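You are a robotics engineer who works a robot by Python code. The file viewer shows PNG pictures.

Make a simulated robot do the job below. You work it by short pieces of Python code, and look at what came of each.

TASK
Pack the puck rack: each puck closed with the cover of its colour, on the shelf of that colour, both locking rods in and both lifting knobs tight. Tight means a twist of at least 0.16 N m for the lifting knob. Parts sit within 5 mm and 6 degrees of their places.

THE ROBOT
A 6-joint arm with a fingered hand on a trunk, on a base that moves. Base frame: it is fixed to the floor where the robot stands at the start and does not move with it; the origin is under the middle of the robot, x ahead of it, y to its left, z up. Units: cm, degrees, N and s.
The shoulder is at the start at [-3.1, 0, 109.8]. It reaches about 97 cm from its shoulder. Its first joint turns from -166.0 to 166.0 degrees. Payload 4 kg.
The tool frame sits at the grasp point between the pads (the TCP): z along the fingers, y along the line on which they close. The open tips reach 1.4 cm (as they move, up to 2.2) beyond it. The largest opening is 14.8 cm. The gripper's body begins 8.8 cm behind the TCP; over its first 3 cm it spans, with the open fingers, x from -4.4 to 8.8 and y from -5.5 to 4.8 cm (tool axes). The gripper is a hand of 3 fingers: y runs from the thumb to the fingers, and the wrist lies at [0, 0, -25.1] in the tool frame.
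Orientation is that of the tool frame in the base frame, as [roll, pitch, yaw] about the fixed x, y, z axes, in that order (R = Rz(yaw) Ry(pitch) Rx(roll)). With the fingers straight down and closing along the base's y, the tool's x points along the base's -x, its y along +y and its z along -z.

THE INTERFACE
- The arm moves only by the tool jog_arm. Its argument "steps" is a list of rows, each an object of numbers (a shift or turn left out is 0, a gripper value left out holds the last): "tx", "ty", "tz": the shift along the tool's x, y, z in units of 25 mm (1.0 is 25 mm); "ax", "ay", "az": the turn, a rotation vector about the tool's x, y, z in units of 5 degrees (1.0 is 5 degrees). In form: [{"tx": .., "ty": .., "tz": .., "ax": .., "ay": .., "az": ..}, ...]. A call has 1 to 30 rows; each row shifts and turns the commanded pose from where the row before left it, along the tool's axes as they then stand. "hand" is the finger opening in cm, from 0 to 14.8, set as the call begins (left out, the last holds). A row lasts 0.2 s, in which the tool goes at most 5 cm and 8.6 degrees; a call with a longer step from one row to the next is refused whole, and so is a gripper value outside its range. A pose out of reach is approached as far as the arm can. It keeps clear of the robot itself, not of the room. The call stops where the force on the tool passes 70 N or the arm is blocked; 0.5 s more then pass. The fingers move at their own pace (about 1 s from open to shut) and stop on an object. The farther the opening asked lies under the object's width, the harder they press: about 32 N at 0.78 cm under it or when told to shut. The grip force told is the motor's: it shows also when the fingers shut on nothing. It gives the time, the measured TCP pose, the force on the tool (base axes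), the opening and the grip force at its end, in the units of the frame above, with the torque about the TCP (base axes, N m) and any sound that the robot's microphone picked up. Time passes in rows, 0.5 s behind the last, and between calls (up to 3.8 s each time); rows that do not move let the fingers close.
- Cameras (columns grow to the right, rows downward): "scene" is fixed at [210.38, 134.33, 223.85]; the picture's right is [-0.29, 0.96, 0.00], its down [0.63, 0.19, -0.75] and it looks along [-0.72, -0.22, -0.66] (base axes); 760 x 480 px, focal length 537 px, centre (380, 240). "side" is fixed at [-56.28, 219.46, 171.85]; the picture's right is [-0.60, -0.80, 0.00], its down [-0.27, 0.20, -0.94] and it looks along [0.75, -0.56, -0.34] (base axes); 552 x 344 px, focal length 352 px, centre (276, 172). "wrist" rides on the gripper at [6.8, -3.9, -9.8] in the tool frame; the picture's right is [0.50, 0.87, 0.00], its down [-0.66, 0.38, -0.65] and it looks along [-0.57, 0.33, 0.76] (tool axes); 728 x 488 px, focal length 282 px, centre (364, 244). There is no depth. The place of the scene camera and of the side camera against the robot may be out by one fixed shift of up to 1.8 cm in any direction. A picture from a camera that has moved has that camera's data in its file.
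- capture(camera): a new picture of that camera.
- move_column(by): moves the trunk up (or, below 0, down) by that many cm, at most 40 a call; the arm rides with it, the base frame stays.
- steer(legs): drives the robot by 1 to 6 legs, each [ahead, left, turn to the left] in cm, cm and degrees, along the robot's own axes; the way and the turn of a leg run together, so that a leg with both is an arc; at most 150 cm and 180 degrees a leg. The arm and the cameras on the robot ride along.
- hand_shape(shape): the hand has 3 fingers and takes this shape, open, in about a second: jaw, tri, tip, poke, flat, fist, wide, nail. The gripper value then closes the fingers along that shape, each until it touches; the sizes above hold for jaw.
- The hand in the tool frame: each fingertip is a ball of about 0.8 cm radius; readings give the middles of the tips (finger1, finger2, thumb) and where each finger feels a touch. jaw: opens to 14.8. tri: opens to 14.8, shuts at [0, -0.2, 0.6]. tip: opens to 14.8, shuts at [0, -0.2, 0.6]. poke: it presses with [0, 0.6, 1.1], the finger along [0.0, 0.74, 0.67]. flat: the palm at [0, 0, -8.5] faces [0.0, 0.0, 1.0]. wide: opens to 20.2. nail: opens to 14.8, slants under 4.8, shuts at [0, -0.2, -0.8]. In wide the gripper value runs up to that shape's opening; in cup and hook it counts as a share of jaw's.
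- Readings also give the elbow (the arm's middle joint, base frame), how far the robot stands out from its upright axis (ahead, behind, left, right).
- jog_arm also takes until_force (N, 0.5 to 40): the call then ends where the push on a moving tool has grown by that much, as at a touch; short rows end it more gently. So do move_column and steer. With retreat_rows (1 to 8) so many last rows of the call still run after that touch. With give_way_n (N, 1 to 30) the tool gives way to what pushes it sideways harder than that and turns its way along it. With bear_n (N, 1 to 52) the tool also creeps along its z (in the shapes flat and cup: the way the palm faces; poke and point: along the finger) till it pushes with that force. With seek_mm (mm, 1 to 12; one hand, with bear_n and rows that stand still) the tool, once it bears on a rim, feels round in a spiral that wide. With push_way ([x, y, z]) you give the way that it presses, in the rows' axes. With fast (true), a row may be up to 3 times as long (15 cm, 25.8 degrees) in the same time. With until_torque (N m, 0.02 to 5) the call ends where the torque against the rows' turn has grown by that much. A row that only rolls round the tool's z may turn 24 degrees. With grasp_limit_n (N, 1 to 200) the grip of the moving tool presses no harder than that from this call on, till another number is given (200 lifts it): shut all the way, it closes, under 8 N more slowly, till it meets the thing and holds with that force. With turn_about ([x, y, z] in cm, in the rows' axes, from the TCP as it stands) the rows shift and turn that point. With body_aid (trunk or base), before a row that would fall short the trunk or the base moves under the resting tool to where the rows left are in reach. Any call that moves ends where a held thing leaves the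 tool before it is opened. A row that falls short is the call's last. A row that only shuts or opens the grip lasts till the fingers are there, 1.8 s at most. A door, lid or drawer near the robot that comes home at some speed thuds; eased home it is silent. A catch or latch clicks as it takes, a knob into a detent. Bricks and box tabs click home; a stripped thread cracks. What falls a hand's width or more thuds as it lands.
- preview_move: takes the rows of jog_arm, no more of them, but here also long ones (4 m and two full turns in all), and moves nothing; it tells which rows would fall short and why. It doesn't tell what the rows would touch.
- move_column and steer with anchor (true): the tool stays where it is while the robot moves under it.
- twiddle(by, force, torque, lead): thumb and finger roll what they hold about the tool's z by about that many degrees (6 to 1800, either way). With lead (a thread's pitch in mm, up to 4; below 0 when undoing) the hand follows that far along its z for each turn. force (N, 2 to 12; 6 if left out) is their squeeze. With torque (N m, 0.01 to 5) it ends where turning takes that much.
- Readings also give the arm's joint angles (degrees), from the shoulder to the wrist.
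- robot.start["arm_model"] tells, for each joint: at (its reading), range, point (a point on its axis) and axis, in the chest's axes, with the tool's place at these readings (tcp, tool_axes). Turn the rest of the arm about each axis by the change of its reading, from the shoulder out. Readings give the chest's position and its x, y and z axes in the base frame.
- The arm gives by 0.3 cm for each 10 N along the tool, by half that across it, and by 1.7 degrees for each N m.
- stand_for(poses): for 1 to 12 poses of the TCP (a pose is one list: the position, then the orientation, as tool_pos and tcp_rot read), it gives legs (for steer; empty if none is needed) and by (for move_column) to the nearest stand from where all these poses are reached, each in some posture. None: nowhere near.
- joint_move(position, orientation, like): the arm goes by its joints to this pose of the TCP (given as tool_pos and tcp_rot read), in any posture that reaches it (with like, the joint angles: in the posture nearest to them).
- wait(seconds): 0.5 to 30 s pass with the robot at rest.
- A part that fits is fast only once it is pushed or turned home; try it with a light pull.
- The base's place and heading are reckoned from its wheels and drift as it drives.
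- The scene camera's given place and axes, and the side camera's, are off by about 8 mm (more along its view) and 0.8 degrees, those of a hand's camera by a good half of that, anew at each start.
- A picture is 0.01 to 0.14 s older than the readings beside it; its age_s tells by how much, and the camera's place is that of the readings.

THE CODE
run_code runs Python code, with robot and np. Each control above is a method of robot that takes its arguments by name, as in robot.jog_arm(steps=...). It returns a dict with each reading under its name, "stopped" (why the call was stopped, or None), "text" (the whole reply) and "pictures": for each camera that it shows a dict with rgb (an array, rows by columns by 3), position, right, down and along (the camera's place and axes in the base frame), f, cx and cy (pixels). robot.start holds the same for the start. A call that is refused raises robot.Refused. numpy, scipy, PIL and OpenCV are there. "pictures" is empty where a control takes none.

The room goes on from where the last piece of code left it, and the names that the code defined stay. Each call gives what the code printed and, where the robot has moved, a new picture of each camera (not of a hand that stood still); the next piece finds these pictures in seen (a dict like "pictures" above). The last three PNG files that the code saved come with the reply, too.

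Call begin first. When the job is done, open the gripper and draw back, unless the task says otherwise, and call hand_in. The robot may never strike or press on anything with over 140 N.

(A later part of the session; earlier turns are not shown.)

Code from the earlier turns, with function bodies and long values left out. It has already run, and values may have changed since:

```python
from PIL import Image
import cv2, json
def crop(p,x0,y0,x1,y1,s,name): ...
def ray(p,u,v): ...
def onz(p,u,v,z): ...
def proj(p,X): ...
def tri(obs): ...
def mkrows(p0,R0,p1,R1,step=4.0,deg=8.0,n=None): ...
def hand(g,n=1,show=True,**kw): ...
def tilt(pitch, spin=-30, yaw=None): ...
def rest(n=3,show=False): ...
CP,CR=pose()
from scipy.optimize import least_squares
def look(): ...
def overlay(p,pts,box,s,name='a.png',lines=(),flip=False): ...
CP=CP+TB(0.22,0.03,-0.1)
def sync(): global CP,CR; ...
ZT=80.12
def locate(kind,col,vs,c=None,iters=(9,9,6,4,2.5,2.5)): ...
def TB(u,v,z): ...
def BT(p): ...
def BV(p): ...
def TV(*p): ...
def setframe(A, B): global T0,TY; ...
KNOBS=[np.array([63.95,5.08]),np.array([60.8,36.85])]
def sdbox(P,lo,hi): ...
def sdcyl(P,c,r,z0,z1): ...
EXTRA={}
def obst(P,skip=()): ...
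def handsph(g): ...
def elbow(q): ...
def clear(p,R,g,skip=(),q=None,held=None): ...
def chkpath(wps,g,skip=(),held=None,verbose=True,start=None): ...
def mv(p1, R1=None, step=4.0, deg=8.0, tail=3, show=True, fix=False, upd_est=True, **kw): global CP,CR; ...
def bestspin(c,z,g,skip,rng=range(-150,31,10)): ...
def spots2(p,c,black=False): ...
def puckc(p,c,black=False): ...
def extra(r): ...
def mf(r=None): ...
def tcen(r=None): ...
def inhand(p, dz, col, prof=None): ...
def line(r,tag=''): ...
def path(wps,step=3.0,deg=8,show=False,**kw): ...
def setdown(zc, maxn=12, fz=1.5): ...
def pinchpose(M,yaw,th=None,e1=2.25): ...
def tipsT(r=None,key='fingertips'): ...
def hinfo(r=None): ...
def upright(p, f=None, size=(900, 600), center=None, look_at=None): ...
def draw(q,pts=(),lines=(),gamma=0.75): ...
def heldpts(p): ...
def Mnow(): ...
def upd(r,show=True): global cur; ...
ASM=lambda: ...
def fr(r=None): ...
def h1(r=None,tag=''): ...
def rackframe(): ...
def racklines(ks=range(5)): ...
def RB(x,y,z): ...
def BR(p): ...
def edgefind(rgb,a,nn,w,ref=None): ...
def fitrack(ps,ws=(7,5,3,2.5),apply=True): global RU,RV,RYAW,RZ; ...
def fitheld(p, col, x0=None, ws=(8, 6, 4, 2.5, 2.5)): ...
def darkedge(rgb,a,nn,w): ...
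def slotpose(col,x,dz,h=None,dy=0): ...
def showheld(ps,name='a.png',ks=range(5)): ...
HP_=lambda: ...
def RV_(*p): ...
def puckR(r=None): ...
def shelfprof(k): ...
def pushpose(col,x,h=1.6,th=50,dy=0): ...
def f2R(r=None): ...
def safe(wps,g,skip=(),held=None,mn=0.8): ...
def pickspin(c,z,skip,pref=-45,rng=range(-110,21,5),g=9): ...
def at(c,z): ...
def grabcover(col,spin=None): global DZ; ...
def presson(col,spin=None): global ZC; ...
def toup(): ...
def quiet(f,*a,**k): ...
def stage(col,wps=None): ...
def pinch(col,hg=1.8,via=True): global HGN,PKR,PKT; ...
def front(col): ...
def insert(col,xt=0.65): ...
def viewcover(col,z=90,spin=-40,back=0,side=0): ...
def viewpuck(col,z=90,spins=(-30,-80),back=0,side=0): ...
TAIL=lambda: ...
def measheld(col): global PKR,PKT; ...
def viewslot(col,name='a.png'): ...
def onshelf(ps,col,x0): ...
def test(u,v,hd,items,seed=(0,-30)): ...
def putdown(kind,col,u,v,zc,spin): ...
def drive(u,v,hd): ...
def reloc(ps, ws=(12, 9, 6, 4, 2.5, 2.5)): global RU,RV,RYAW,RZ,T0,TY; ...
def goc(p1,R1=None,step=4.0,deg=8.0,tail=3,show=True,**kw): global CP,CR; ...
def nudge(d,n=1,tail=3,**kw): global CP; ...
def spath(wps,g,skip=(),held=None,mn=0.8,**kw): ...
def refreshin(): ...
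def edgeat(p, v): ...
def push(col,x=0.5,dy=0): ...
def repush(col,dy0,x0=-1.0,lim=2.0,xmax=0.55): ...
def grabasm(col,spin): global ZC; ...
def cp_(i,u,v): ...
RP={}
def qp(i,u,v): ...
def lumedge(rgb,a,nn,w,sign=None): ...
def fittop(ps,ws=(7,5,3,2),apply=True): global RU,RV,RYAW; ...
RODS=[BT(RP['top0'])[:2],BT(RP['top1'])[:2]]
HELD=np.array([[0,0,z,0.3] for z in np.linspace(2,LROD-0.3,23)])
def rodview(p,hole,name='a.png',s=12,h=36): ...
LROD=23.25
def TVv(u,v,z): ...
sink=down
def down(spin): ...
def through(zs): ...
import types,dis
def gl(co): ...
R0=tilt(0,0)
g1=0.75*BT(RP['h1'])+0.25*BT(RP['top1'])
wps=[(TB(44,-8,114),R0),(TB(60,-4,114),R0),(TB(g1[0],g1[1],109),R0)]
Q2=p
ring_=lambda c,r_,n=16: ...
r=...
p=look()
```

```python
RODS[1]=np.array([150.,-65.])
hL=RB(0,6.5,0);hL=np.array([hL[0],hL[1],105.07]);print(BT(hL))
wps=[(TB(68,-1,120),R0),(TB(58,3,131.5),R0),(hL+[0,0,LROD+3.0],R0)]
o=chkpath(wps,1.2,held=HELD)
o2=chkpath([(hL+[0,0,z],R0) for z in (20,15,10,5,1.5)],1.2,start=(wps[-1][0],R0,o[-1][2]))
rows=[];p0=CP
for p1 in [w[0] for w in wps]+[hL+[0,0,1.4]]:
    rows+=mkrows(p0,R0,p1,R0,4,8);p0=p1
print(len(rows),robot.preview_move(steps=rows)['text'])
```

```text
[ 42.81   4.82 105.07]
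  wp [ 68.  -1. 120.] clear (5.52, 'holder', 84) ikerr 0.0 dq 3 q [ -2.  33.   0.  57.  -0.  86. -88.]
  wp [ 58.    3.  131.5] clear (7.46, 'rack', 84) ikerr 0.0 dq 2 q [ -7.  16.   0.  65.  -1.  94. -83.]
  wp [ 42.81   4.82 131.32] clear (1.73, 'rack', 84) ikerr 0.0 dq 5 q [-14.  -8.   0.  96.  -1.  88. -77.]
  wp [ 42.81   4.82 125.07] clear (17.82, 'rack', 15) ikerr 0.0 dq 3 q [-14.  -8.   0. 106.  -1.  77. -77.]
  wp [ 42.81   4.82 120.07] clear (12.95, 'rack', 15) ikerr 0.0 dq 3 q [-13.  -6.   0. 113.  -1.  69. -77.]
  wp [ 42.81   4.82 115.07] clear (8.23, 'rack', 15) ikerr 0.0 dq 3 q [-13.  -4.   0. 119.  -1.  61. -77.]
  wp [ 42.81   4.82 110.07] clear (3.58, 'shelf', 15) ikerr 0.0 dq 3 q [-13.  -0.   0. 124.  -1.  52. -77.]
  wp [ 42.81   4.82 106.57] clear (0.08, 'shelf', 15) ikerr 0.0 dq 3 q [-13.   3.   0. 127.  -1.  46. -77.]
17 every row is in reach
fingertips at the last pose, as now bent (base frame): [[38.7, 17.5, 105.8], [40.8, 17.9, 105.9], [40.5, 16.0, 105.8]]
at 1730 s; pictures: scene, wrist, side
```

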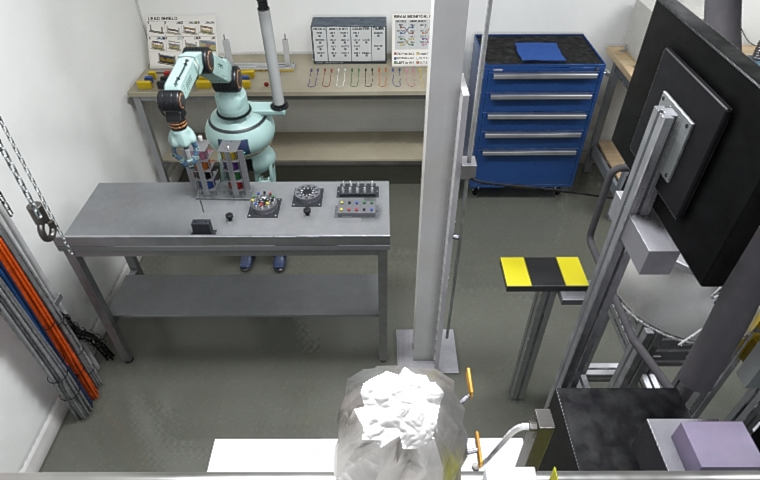

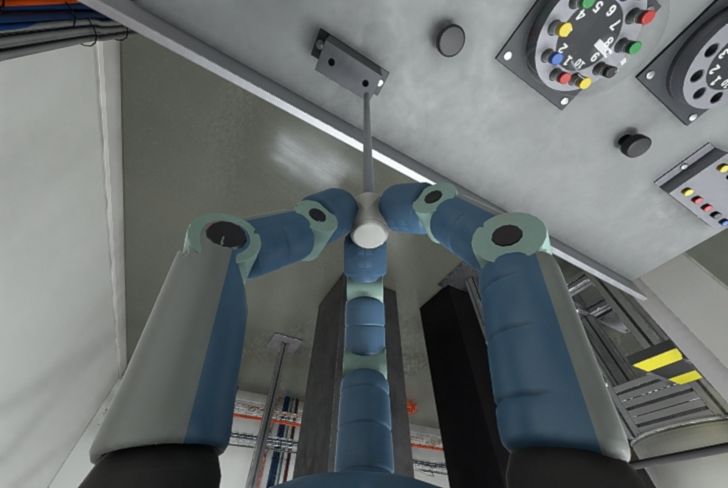

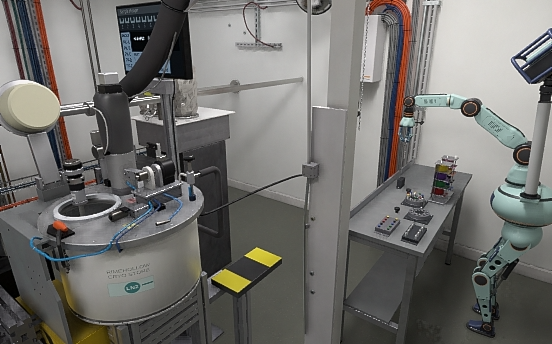

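```python
r=spath(wps,1.2,held=HELD,mn=1.0)
r=mv(hL+TVv(0.7,0.4,LROD+1.0),R0,step=0.8,fix=True)
robot.wait(seconds=1.5);r=rest();line(r)
p=look();P1=p;rodview(p,hL,h=24,s=18)
```

```text
T [ 42.75   4.83 131.05] err [-0.06  0.01 -0.27] [-0.    0.   -0.13] F [0.03 0.1  0.1 ] gap 1.3 gf 18.1 q [-14.  -8.   0.  97.  -1.  87. -76.]  {'touch': [[1.05, 0.54, 0.43], [-0.34, 0.4, 0.53], [0.17, -0.72, 0.55]]}
T [ 43.43   5.28 129.41] err [-0.08  0.06  0.09] [ 0.   -0.2   0.37] F [ 0.4  -0.75 -0.8 ] gap 1.28 gf 18.0 q [-14.  -7.   0.  98.  -1.  84. -76.]  {'touch': [[0.95, 0.52, 0.5], [-0.43, 0.38, 0.46], [0.19, -0.72, 0.55]]}
 cmd [ 43.46   5.26 129.37] pos [ 43.43   5.28 129.41] F [ 0.05  0.15 -0.51] T [0.   0.01 0.  ] gap 1.37 gf 17.6  
box 341 58 s 18 hole px [365.95  82.91]
at 1742 s; pictures: scene, wrist, side, a.png
```

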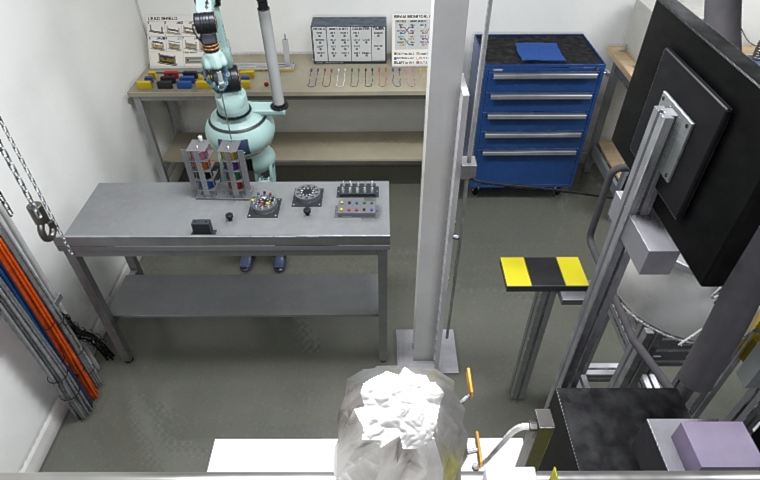

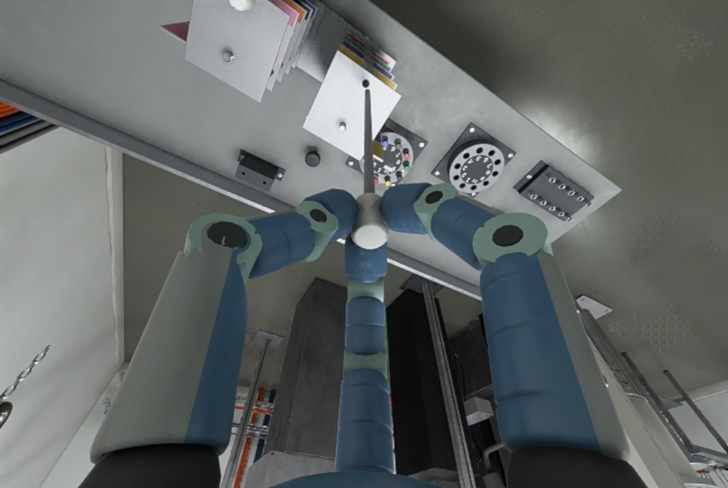

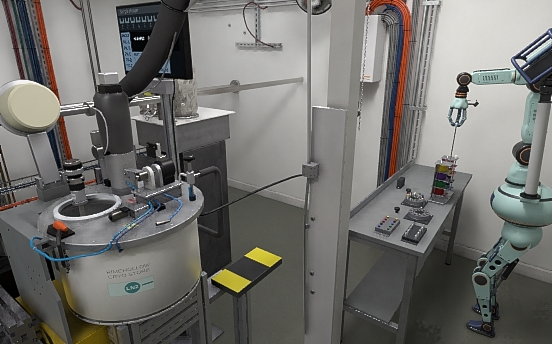

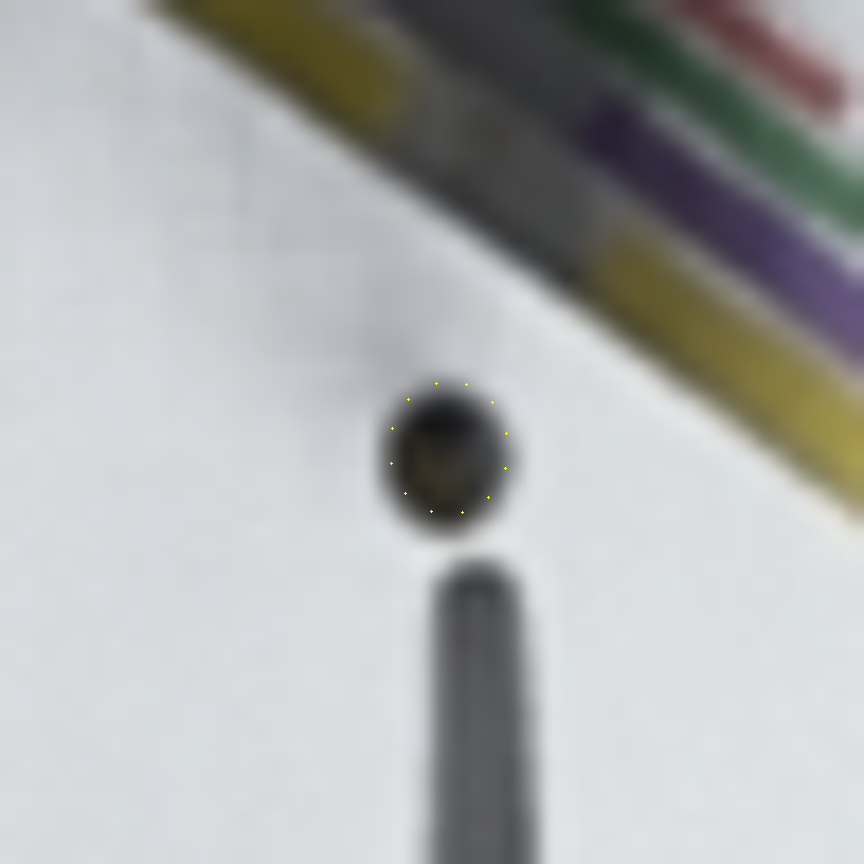

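```python
F0=mf(r).copy()
holeL=onz(p,341+446/18,58+458/18,105.07);tip=onz(p,341+477/18,58+558/18+2.6,r['tool_pos'][2]-LROD)
print(BT(holeL),BT(tip))
d=holeL-tip;d[2]=-0.65
r=nudge(d,n=3,tail=6);line(r)
p=look();P2=p;rodview(p,hL,h=24,s=18)
```

```text
[ 42.86   4.83 105.07] [ 43.23   5.26 106.16]
 cmd [ 43.09   4.83 128.72] pos [ 43.19   4.9  128.71] F [ 0.15 -0.14 -0.4 ] T [ 0.   -0.02  0.06] gap 1.37 gf 18.2  
box 343 64 s 18 hole px [367.77  88.33]
at 1744 s; pictures: scene, wrist, side, a.png
```

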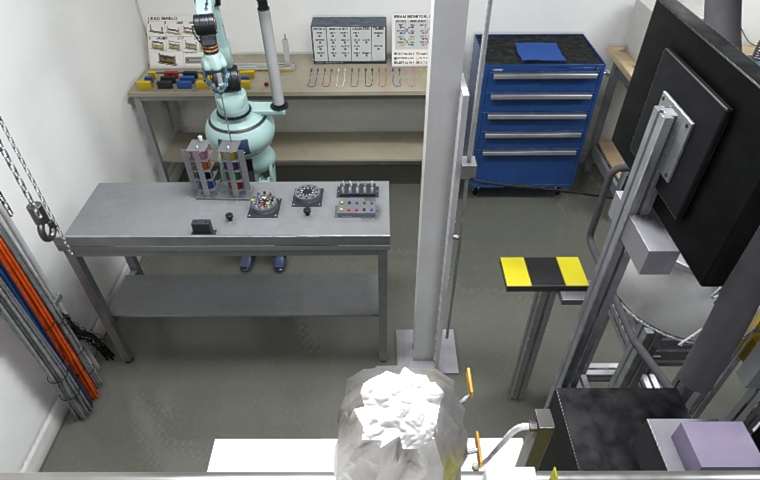

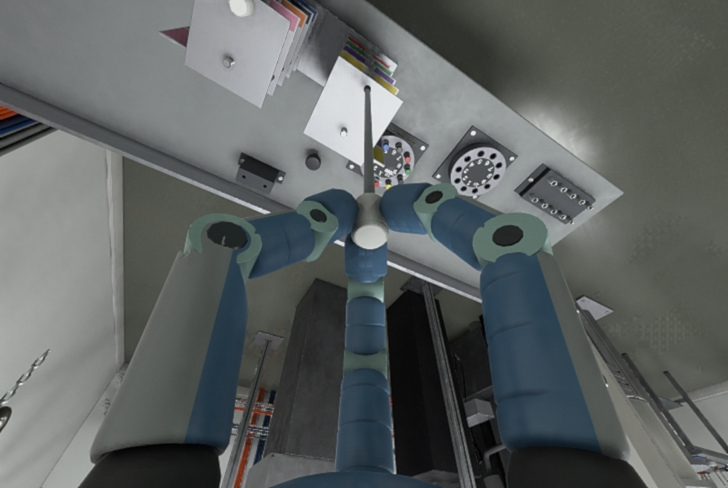

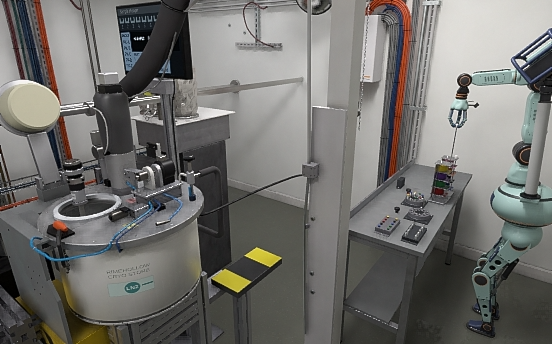

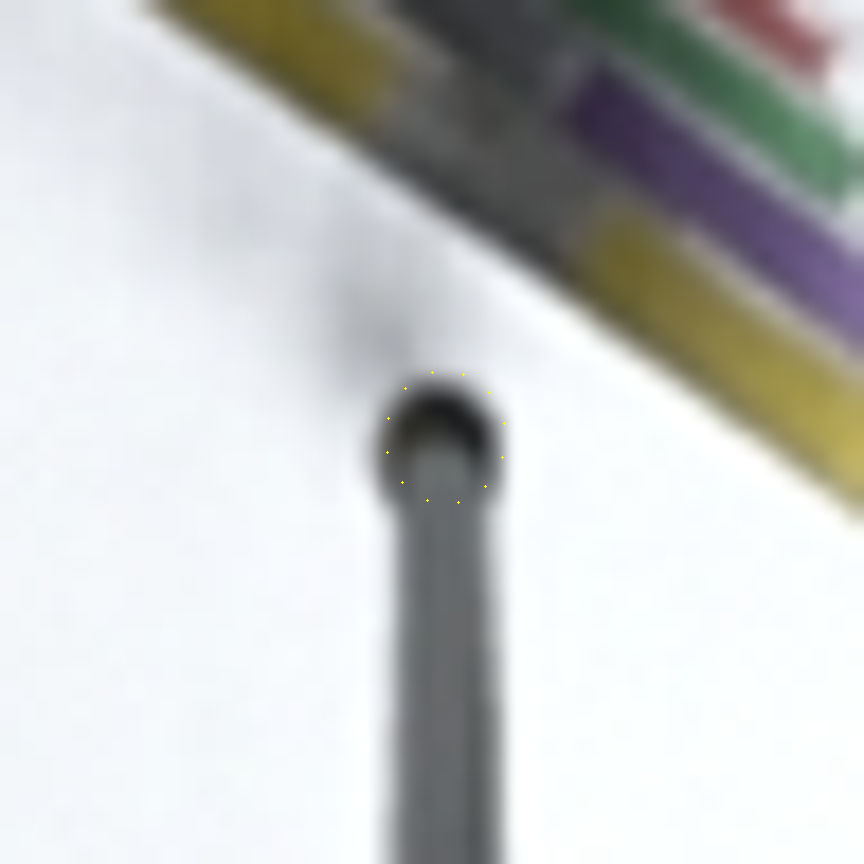

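```python
r,ok=sink(1.8,6)
PS=[];TCS=[]
for i in range(5):
    r=rest();PS.append(r['tool_pos']);TCS.append(tcen(r))
pm=np.mean(PS,0);tc=np.mean(TCS,0);print(BT(pm),tc)
hc=pm+CR@np.array([tc[0],tc[1],0.5]);print(BT(hc),BT(holeL))
p=look();P3=p;rodview(p,hL,h=24,s=18)
```

```text
z 128.42 pos [ 43.04   4.75 128.42] dF [-0.1 -0.2 -0.1] gap 1.36  
z 128.12 pos [ 43.11   4.88 128.17] dF [ 0.  -0.5  0.2] gap 1.32  
z 127.82 pos [ 43.06   4.79 127.88] dF [-0.1 -0.1  0.3] gap 1.33  
z 127.52 pos [ 42.89   4.63 127.68] dF [-0.1 -0.4  0.2] gap 1.33  
z 127.22 pos [ 43.13   4.85 127.36] dF [ 0.   0.  -0.1] gap 1.33  
z 126.92 pos [ 43.08   4.7  127.09] dF [-0.3 -0.2  0. ] gap 1.33  
[ 43.08   4.7  127.09] [0.34 0.07 0.79]
[ 42.73   4.77 126.59] [ 42.86   4.83 105.07]
box 344 70 s 18 hole px [368.82  94.52]
at 1759 s; pictures: scene, wrist, side, a.png
```

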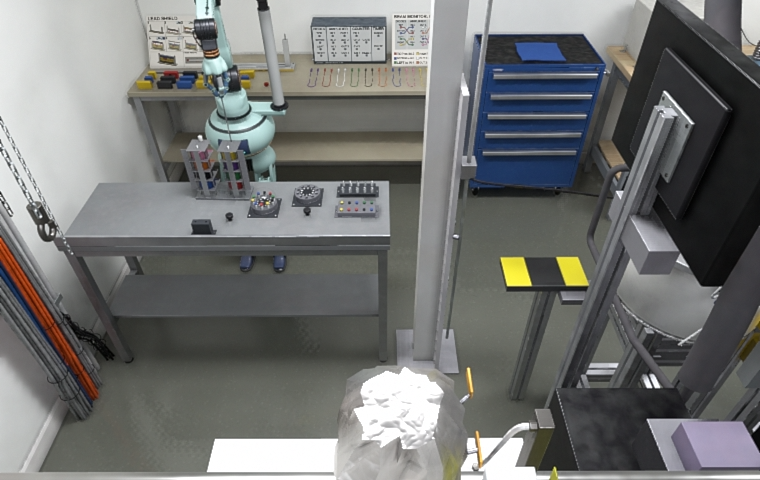

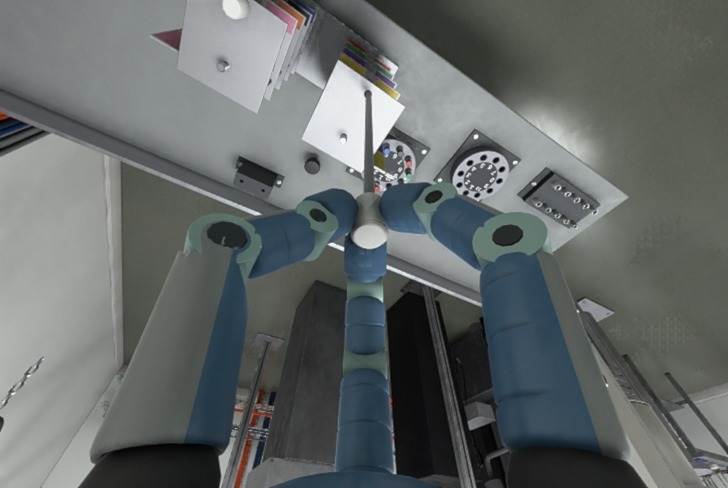

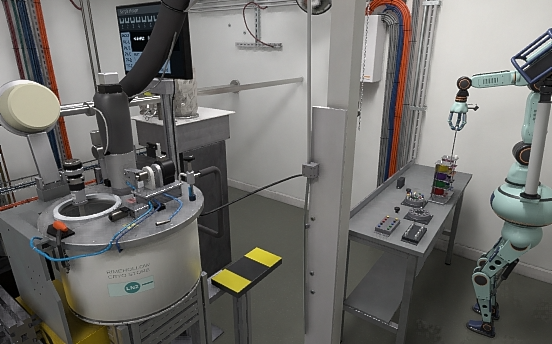

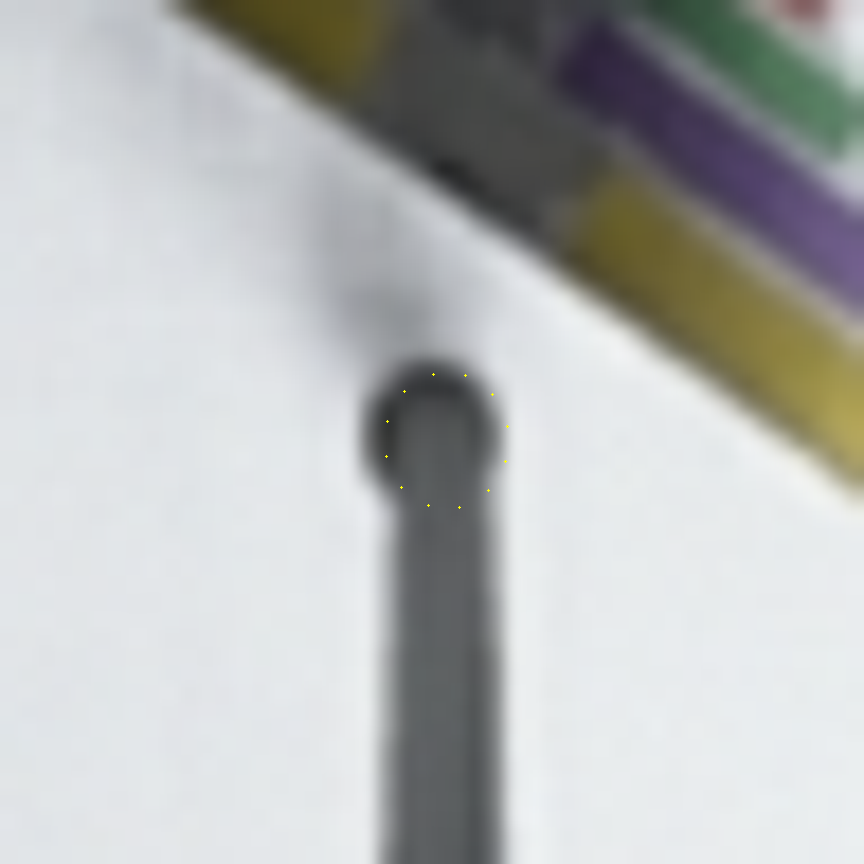

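```python
r=nudge(TVv(0.04,-0.02,0),n=1,tail=3)
r,ok=through([100.06+LROD,95.05+LROD,90.04+LROD,85.03+LROD])
line(r)
if ok: r,ok=sink(1.4,7,lim=1.5)
line(r)
```

```text
z 123.41 pos [ 43.11   4.71 123.61] dF [-0.2 -0.4 -0.1] gap 1.33  
z 123.01 pos [ 43.16   4.61 123.19] dF [ 0.  -0.1  0.3] gap 1.33  
z 122.61 pos [ 43.21   4.81 122.72] dF [-0.1 -0.2  0. ] gap 1.33  
z 118.4 pos [ 42.98   4.89 118.44] dF [ 0.1 -0.   0.1] gap 1.32  
z 118.0 pos [ 43.07   4.7  118.04] dF [ 0.2 -0.4  0. ] gap 1.32  
z 117.6 pos [ 43.09   4.83 117.69] dF [ 0.1 -0.1 -0.3] gap 1.38  
z 113.39 pos [ 43.24   4.8  113.5 ] dF [0.2 0.  0. ] gap 1.38  
z 112.99 pos [ 43.06   4.93 113.07] dF [-0.  -0.2  0.3] gap 1.38  
z 112.59 pos [ 43.23   4.81 112.64] dF [-0.1 -0.4 -0.1] gap 1.38  
z 108.38 pos [ 43.04   4.74 108.52] dF [ 0.1 -0.2 -0. ] gap 1.38  
z 107.98 pos [ 43.14   4.83 108.  ] dF [-0.  -0.  -0.1] gap 1.38  
z 107.58 pos [ 43.14   4.84 107.78] dF [1.1 0.1 0.1] gap 1.38  
 cmd [ 43.13   4.81 107.58] pos [ 43.14   4.84 107.78] F [ 1.13  0.3  -0.4 ] T [ 0.02 -0.03  0.02] gap 1.38 gf 18.0  
z 107.38 pos [ 43.14   4.8  107.51] dF [ 0.7 -0.3  0.1] gap 1.38  
z 107.18 pos [ 43.08   4.91 107.25] dF [ 0.2 -0.3  0.2] gap 1.39  
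z 106.98 pos [ 43.03   4.77 107.13] dF [ 1.3 -0.4  0.3] gap 1.38  
z 106.78 pos [ 43.09   4.77 106.96] dF [ 0.4 -0.1 -0. ] gap 1.38  
z 106.58 pos [ 43.09   4.84 106.77] dF [ 0.5 -0.2 -0.3] gap 1.38  
z 106.38 pos [ 43.08   5.01 106.62] dF [-0.1 -0.4 -0.3] gap 1.38  
z 106.18 pos [ 43.06   4.9  106.65] dF [-0.   0.4  5.9] gap 1.4  
CONTACT
 cmd [ 43.13   4.81 106.18] pos [ 43.06   4.9  106.65] F [-0.    0.51  5.35] T [-0.02  0.06  0.02] gap 1.4 gf 18.0
at 1807 s; pictures: scene, wrist, side
```

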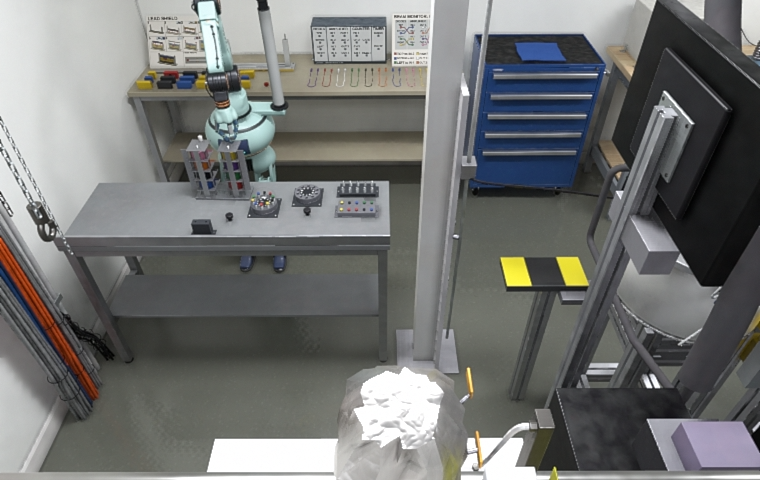

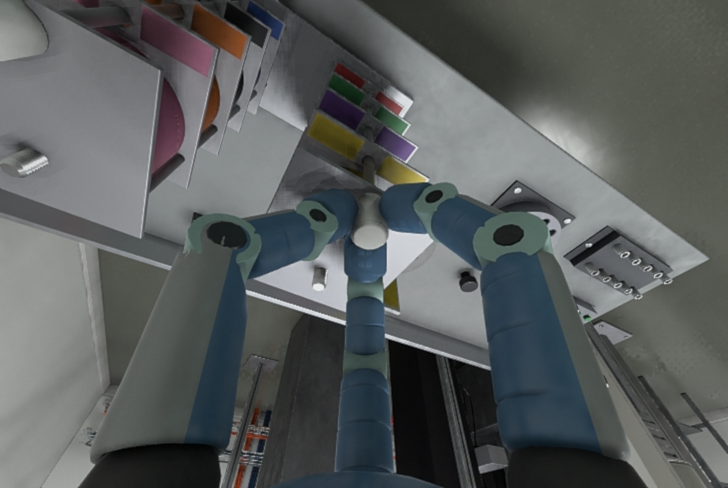

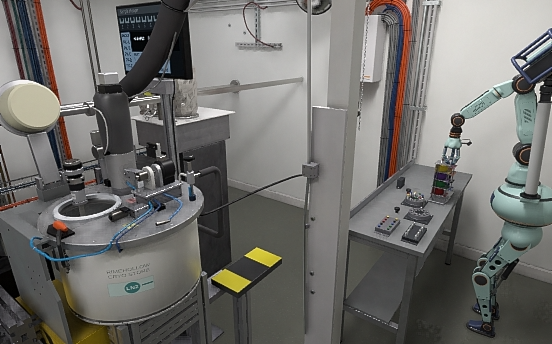

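```python
r=nudge(np.array([0,0,0.4]),n=1,tail=3);line(r)
r=hand(3.4,n=3)
S=[look()]
r=nudge(np.array([0,0,4.0]),n=4,tail=3);line(r)
rest();sync()
EXTRA['rodL']=(np.array([42.83,4.83]),0.8,105,107.3)
S.append(look())
r=hand(7.0,n=3)
for (u,v,z,sp) in [(48,4.8,110.5,0),(48,4.8,110.5,60),(48,-8.3,110.5,60),(47.8,-8.3,110.5,0),(47.8,-8.3,110.5,-60)]:
    r=spath([(TB(u,v,z),tilt(0,sp))],7.0,show=False);rest();S.append(look())
x=fittop(S[1:],apply=False)
ims=[]
for q in S[2:]:
    s_=1 if BT(q['position'])[1]>-1.7 else -1
    for st in ('studL','studR'):
        c=proj(q,RP[st])
        if np.linalg.norm(q['position']-RP[st])<17.5:
            x0,y0=int(c[0]-30),int(c[1]-30);print(st,x0,y0)
            b=RP[st].copy();b[2]=105.07;t=b+[0,0,1.05]
            ims.append(overlay(q,ring_(b,0.3,8)+ring_(t,0.3,8),(x0,y0,x0+60,y0+60),7,None))
while len(ims)%3: ims.append(np.zeros_like(ims[0]))
Image.fromarray(np.vstack([np.hstack(ims[i:i+3]) for i in range(0,len(ims),3)])).save('a.png')
```

```text
cmd [ 43.13   4.81 106.58] pos [ 43.05   4.85 106.69] F [ 0.14  0.02 -0.17] T [ 0.02  0.   -0.01] gap 1.39 gf 17.6  
gap 3.32 gf 0.0 tips [[2.24, 1.37, 0.62], [-2.18, 1.31, 0.53], [0.01, -2.51, 0.63]] F [0.5, -0.4, 0.9] {} None
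 cmd [ 43.13   4.81 110.58] pos [ 43.22   4.67 110.59] F [ 0.02 -0.09  0.22] T [ 0.01 -0.01  0.01] gap 3.31 gf 0.1  
gap 6.9 gf 0.1 tips [[3.7, 2.05, 0.66], [-3.71, 2.13, 0.61], [0.04, -4.32, 0.62]] F [1.3, -0.3, 0.0] {} None
T [ 47.91   4.92 110.63] err [-0.09  0.12  0.13] [ 0.    0.2  -0.23] F [-0.1   0.03  0.4 ] gap 6.9 gf 0.0 q [-12.   6.   0. 114.  -1.  55. -78.]  
T [ 48.12   4.89 110.54] err [0.12 0.09 0.04] [-0.07  0.27 -0.03] F [ 0.94 -0.7  -0.4 ] gap 6.9 gf 0.0 q [ -12.    7.    0.  114.   -1.   55. -138.]  
T [ 47.67  -8.6  110.11] err [-0.33 -0.3  -0.39] [ 0.01  0.22 -0.13] F [-0.19  0.06  0.2 ] gap 6.9 gf 0.0 q [   8.    6.    0.  116.    1.   54. -159.]  
T [ 47.81  -8.08 110.75] err [0.01 0.22 0.25] [0.1  0.1  0.17] F [ 0.37  0.2  -0.2 ] gap 6.9 gf 0.0 q [  7.   6.   0. 115.   1.  55. -98.]  
T [ 47.77  -8.3  110.58] err [-0.03 -0.    0.08] [ 0.04  0.14 -0.03] F [ 0.23 -0.28  0.  ] gap 6.9 gf 0.0 q [  8.   6.   0. 115.   1.  55. -38.]  
top [ 42.69  -1.69 105.09  -1.28] n 311 med 0.43
studL 333 149
studL 337 148
studR 345 -317
studR 332 155
studR 330 144
studR 335 148
at 1826 s; pictures: scene, wrist, side, a.png
```

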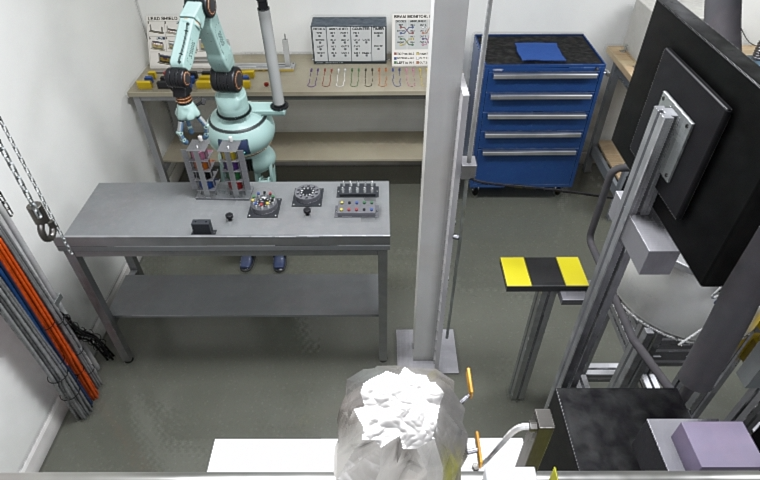

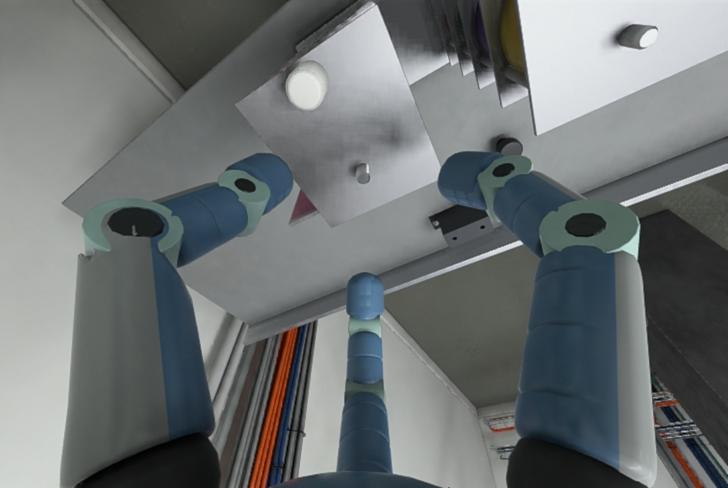

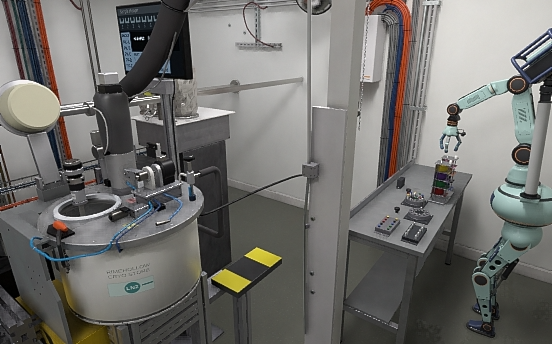

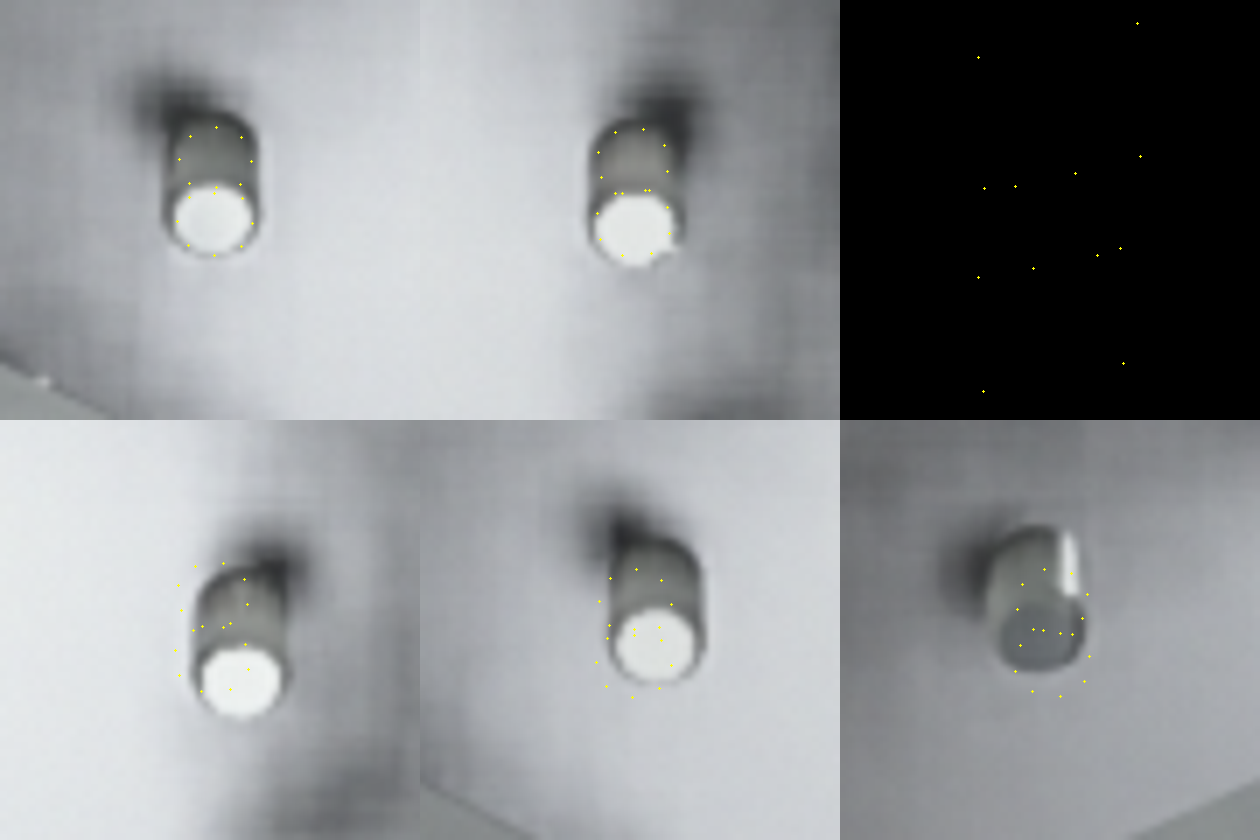

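```python
oL=[(S[2],333+213/7,149+219/7),(S[3],337+216/7,148+230/7)]
oR=[(S[4],332+241/7,155+263/7),(S[5],330+237/7,144+225/7),(S[6],335+200/7,148+215/7)]
for o in (oL,oR):
    t=tri(o);print(t)
    print([BT(onz(q,a,b,106.2)) for q,a,b in o])
```

```text
(array([ 45.09,  18.5 , 106.2 ]), [array([0.3, 0.5]), array([ 0.3, -0.6])])
[array([ 47.93,   4.72, 106.2 ]), array([ 47.96,   4.78, 106.2 ])]
(array([ 48.48,   5.91, 106.23]), [array([ 0.9, -0.9]), array([0.4, 0.5]), array([0.6, 0.6])])
[array([ 47.61,  -8.21, 106.2 ]), array([ 47.57,  -8.31, 106.2 ]), array([ 47.53,  -8.3 , 106.2 ])]
at 1826 s; pictures: none, as the robot has not moved
```

```python
STUD={'L':TB(47.94,4.75,106.2),'R':TB(47.57,-8.27,106.2)}
k0=KNOBS[0]
for sp in range(-180,61,30):
    print(sp,[clear(TB(k0[0],k0[1],z),tilt(0,sp),6.0,skip=('knob0',)) for z in (95,88,83)])
wps=[(TB(52,-6,113),tilt(0,-60)),(TB(64.8,2,112),tilt(0,-60)),(TB(64.8,4.8,88),tilt(0,-60))]
o=chkpath(wps,6.0)
```

```text
-180 [(7.35, 'dome', 30), (1.93, 'fix', 31), (0.16, 'fix', 38)]
-150 [(6.84, 'dome', 30), (2.17, 'fix', 31), (0.07, 'fix', 38)]
-120 [(7.29, 'dome', 30), (3.54, 'fix', 31), (1.46, 'table', 0)]
-90 [(6.45, 'rack', 39), (3.25, 'holder', 17), (1.46, 'table', 0)]
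-60 [(4.68, 'shelf', 61), (1.93, 'fix', 1), (0.16, 'fix', 8)]
-30 [(3.19, 'rack', 61), (2.17, 'fix', 1), (0.07, 'fix', 8)]
0 [(4.82, 'shelf', 61), (3.54, 'fix', 1), (1.46, 'table', 0)]
30 [(6.45, 'rack', 9), (3.25, 'holder', 32), (1.46, 'table', 0)]
60 [(7.35, 'dome', 15), (1.93, 'fix', 16), (0.16, 'fix', 23)]
  wp [ 52.  -6. 113.] clear (3.65, 'rodR', 30) ikerr 0.0 dq 3 q [  4.   9.   0. 106.   0.  60. -35.]
  wp [ 64.8   2.  112. ] clear (5.8, 'rack', 30) ikerr 0.0 dq 4 q [ -5.  29.   0.  77.  -0.  70. -25.]
  wp [64.8  4.8 88. ] clear (1.93, 'fix', 1) ikerr 0.0 dq 3 q [ -8.  48.   0.  86.  -1.  42. -22.]
at 1826 s; pictures: none, as the robot has not moved
```

```python
wps=[(TB(52,-6,113),tilt(0,-30)),(TB(64.8,2,112),tilt(0,0)),(TB(64.8,4.8,88.5),tilt(0,0))]
r=spath(wps,6.0,hand=6.0);rest();K=[look()]
for sp in (60,-60):
    r=spath([(TB(64.8,4.8,88.5),tilt(0,sp))],6.0);rest();K.append(look())
ims=[]
for q in K:
    c=proj(q,TB(64.8,4.8,82));x0,y0=int(c[0]-45),int(c[1]-45);print(x0,y0)
    ims.append(overlay(q,ring_(TB(64.82,4.8,83.0),1.5,16),(x0,y0,x0+90,y0+90),5,None))
im=np.hstack(ims);Image.fromarray((255*(im/255.)**0.6).astype(np.uint8)).save('a.png')
```

```text
T [65.04  4.84 88.69] err [0.24 0.04 0.19] [-0.2   0.1  -0.13] F [ 0.28  0.23 -0.2 ] gap 5.94 gf 0.1 q [ -8.  47.   0.  86.  -1.  43. -81.]  
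T [64.83  4.94 88.37] err [ 0.03  0.14 -0.13] [-0.05 -0.09 -0.33] F [ 0.12  0.38 -0.3 ] gap 5.94 gf 0.1 q [  -8.   47.    0.   86.   -1.   42. -141.]  
T [64.77  4.77 88.49] err [-0.03 -0.03 -0.01] [0.17 0.1  0.17] F [ 0.4  0.3 -0.6] gap 5.94 gf 0.0 q [ -8.  47.   0.  86.  -1.  42. -22.]  
322 115
321 119
322 119
at 1839 s; pictures: scene, wrist, side, a.png
```

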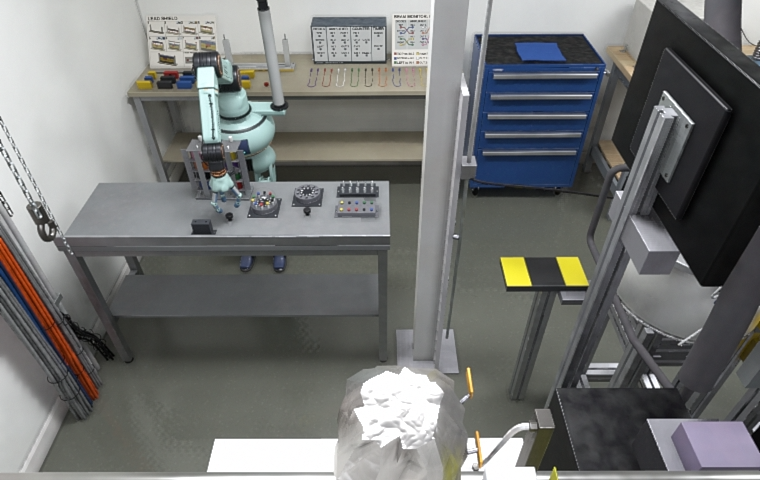

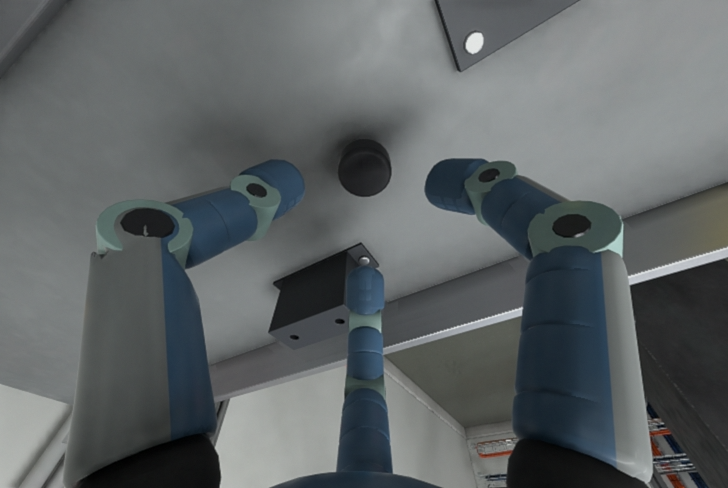

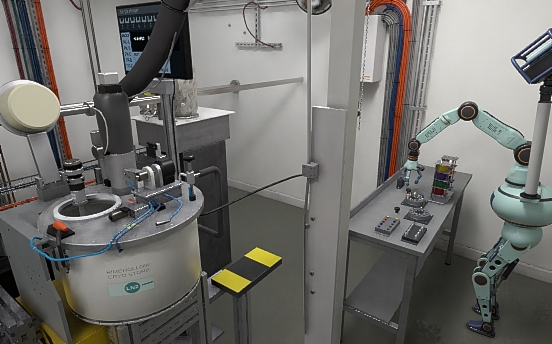

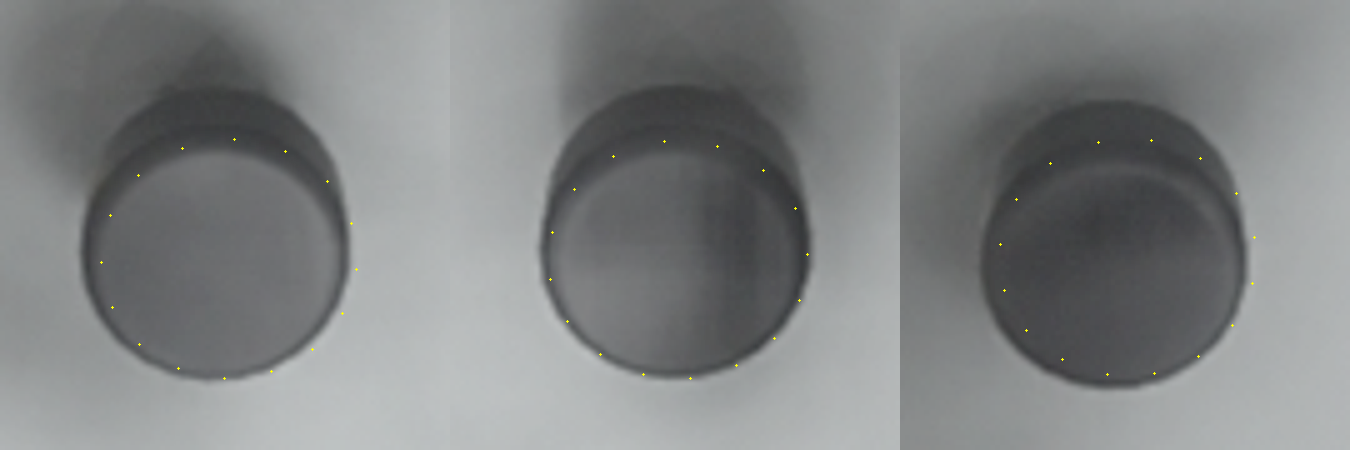

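```python
def silh(q,c3,rmax=45,n=72):
    g=cv2.GaussianBlur(q['rgb'].astype(np.float32).mean(2),(0,0),0.6);c=proj(q,c3);out=[]
    from scipy.ndimage import map_coordinates
    for a in np.linspace(0,2*np.pi,n,endpoint=False):
        t=np.arange(0.35*rmax,rmax,0.2);uu=c[0]+t*np.cos(a);vv=c[1]+t*np.sin(a)
        v=map_coordinates(g,[vv-0.5,uu-0.5],order=1);dv=np.gradient(v);i=np.argmax(dv)
        out.append([uu[i],vv[i]])
    return np.array(out)
def fitknob(qs,c0,zt=83.0,zb=81.8,R=1.55,fixz=False):
    D=[]
    for q in qs:
        dist=np.linalg.norm(q['position']-TB(c0[0],c0[1],zt));pts=silh(q,TB(c0[0],c0[1],(zt+zb)/2),rmax=282*2.5/dist)
        rs=[ray(q,*w) for w in pts];D.append((BT(q['position']),np.array([BV(np.array(d_)*1000)/1000 for o_,d_ in rs])))
    def res(x):
        out=[]
        for o_,d_ in D:
            h=d_[:,:2]/-d_[:,2:3]   # horizontal shift per cm of descent
            e=o_[:2]-x[:2];t=-(h@e)/(h*h).sum(1);t=np.clip(t,o_[2]-x[3],o_[2]-x[4])
            out.append(np.linalg.norm(e+h*t[:,None],axis=1)-x[2])
        if fixz: out.append([(x[3]-zt)*5,(x[4]-zb)*5])
        return np.concatenate(out)
    s_=least_squares(res,[c0[0],c0[1],R,zt,zb],loss='cauchy',f_scale=0.04)
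    print('knob',s_.x.round(2),'med',np.median(np.abs(s_.fun)).round(3));return s_.x
kx=fitknob(K,(64.8,4.75))
for q in K: fitknob([q],kx[:2],kx[3],kx[4],fixz=True)
c=proj(K[0],TB(60.8,36.85,82));print(c)
c=proj(Q2,TB(60.8,36.85,82));print(c)
crop(Q2,int(c[0]-35),int(c[1]-35),int(c[0]+35),int(c[1]+35),10,'a.png')
q=upright(Q2,f=3000,size=(600,600),look_at=TB(60.8,36.85,82))
Image.fromarray(draw(q,lines=[ring_(TB(60.8,36.85,z),rr,24) for z,rr in ((kx[3],kx[2]),(kx[4],kx[2]),(ZT,0.8))],gamma=0.6)).save('b.png')
```

```text
knob [64.82  4.63  1.56 83.12 81.8 ] med 0.022
knob [64.82  4.61  1.57 83.11 81.8 ] med 0.011
knob [64.85  4.68  1.56 83.11 81.8 ] med 0.009
knob [64.8   4.62  1.55 83.11 81.8 ] med 0.011
[697.65 293.03]
[660.01 158.72]
at 1839 s; pictures: a.png, b.png
```

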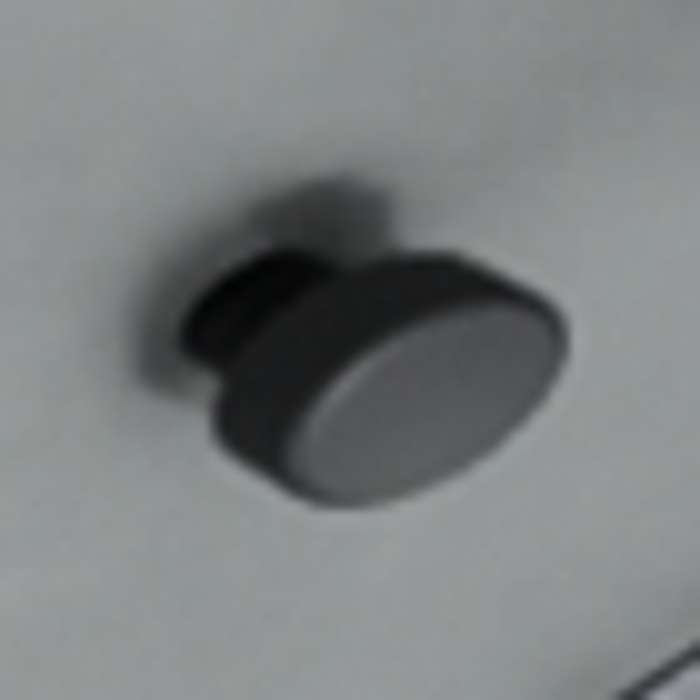

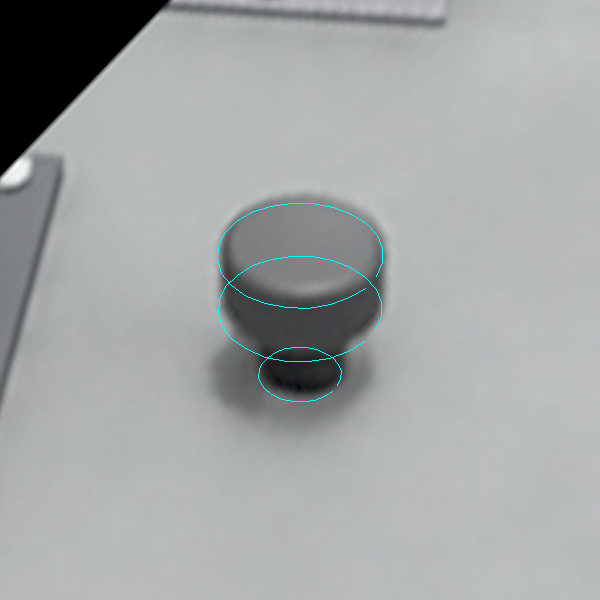

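```python
KNOBS[0]=kx[:2].copy()
for g in (3.0,4.2,5.0):
    print(g,[min(clear(TB(47.94,4.75,z),tilt(0,sp),g,skip=('rack',))[0] for sp in range(0,120,10)) for z in (109,108.5,108.0)])
r=spath([(TB(kx[0],kx[1],86),tilt(0,0))],5.2,hand=5.2)
r=mv(TB(kx[0],kx[1],83.05),tilt(0,0),step=1.0,fix=True)
p=look();KA=p
r=hand(2.0,n=5,grasp_limit_n=10)
r=rest(4);line(r);print(tcen(r))
```

```text
3.0 [1.42, 1.1, 0.76]
4.2 [0.97, 0.68, 0.38]
5.0 [0.67, 0.36, 0.08]
T [64.75  4.55 86.09] err [-0.07 -0.08  0.09] [ 0.2  -0.1  -0.03] F [-0.06 -0.19 -0.5 ] gap 5.09 gf 0.0 q [ -8.  50.   0.  86.  -1.  40. -82.]  
T [64.92  4.51 83.04] err [ 0.09 -0.12 -0.01] [ 0.2  -0.1  -0.03] F [-0.62 -0.33 -0.1 ] gap 5.09 gf 0.1 q [ -8.  53.   0.  85.  -1.  37. -82.]  
gap 2.76 gf 10.1 tips [[1.79, 1.03, 0.53], [-1.91, 1.01, 0.58], [0.0, -1.91, 0.48]] F [-0.3, -0.3, 1.0] {'touch': [[1.45, 0.82, 0.54], [-1.35, 0.83, 0.54], [0.11, -1.49, 0.62]]} None
 cmd [64.88  4.56 83.04] pos [64.92  4.51 83.03] F [-0.16 -0.31  0.14] T [ 0.03  0.02 -0.02] gap 2.76 gf 10.4  
[0.05 0.06 1.53]
at 1847 s; pictures: scene, wrist, side
```

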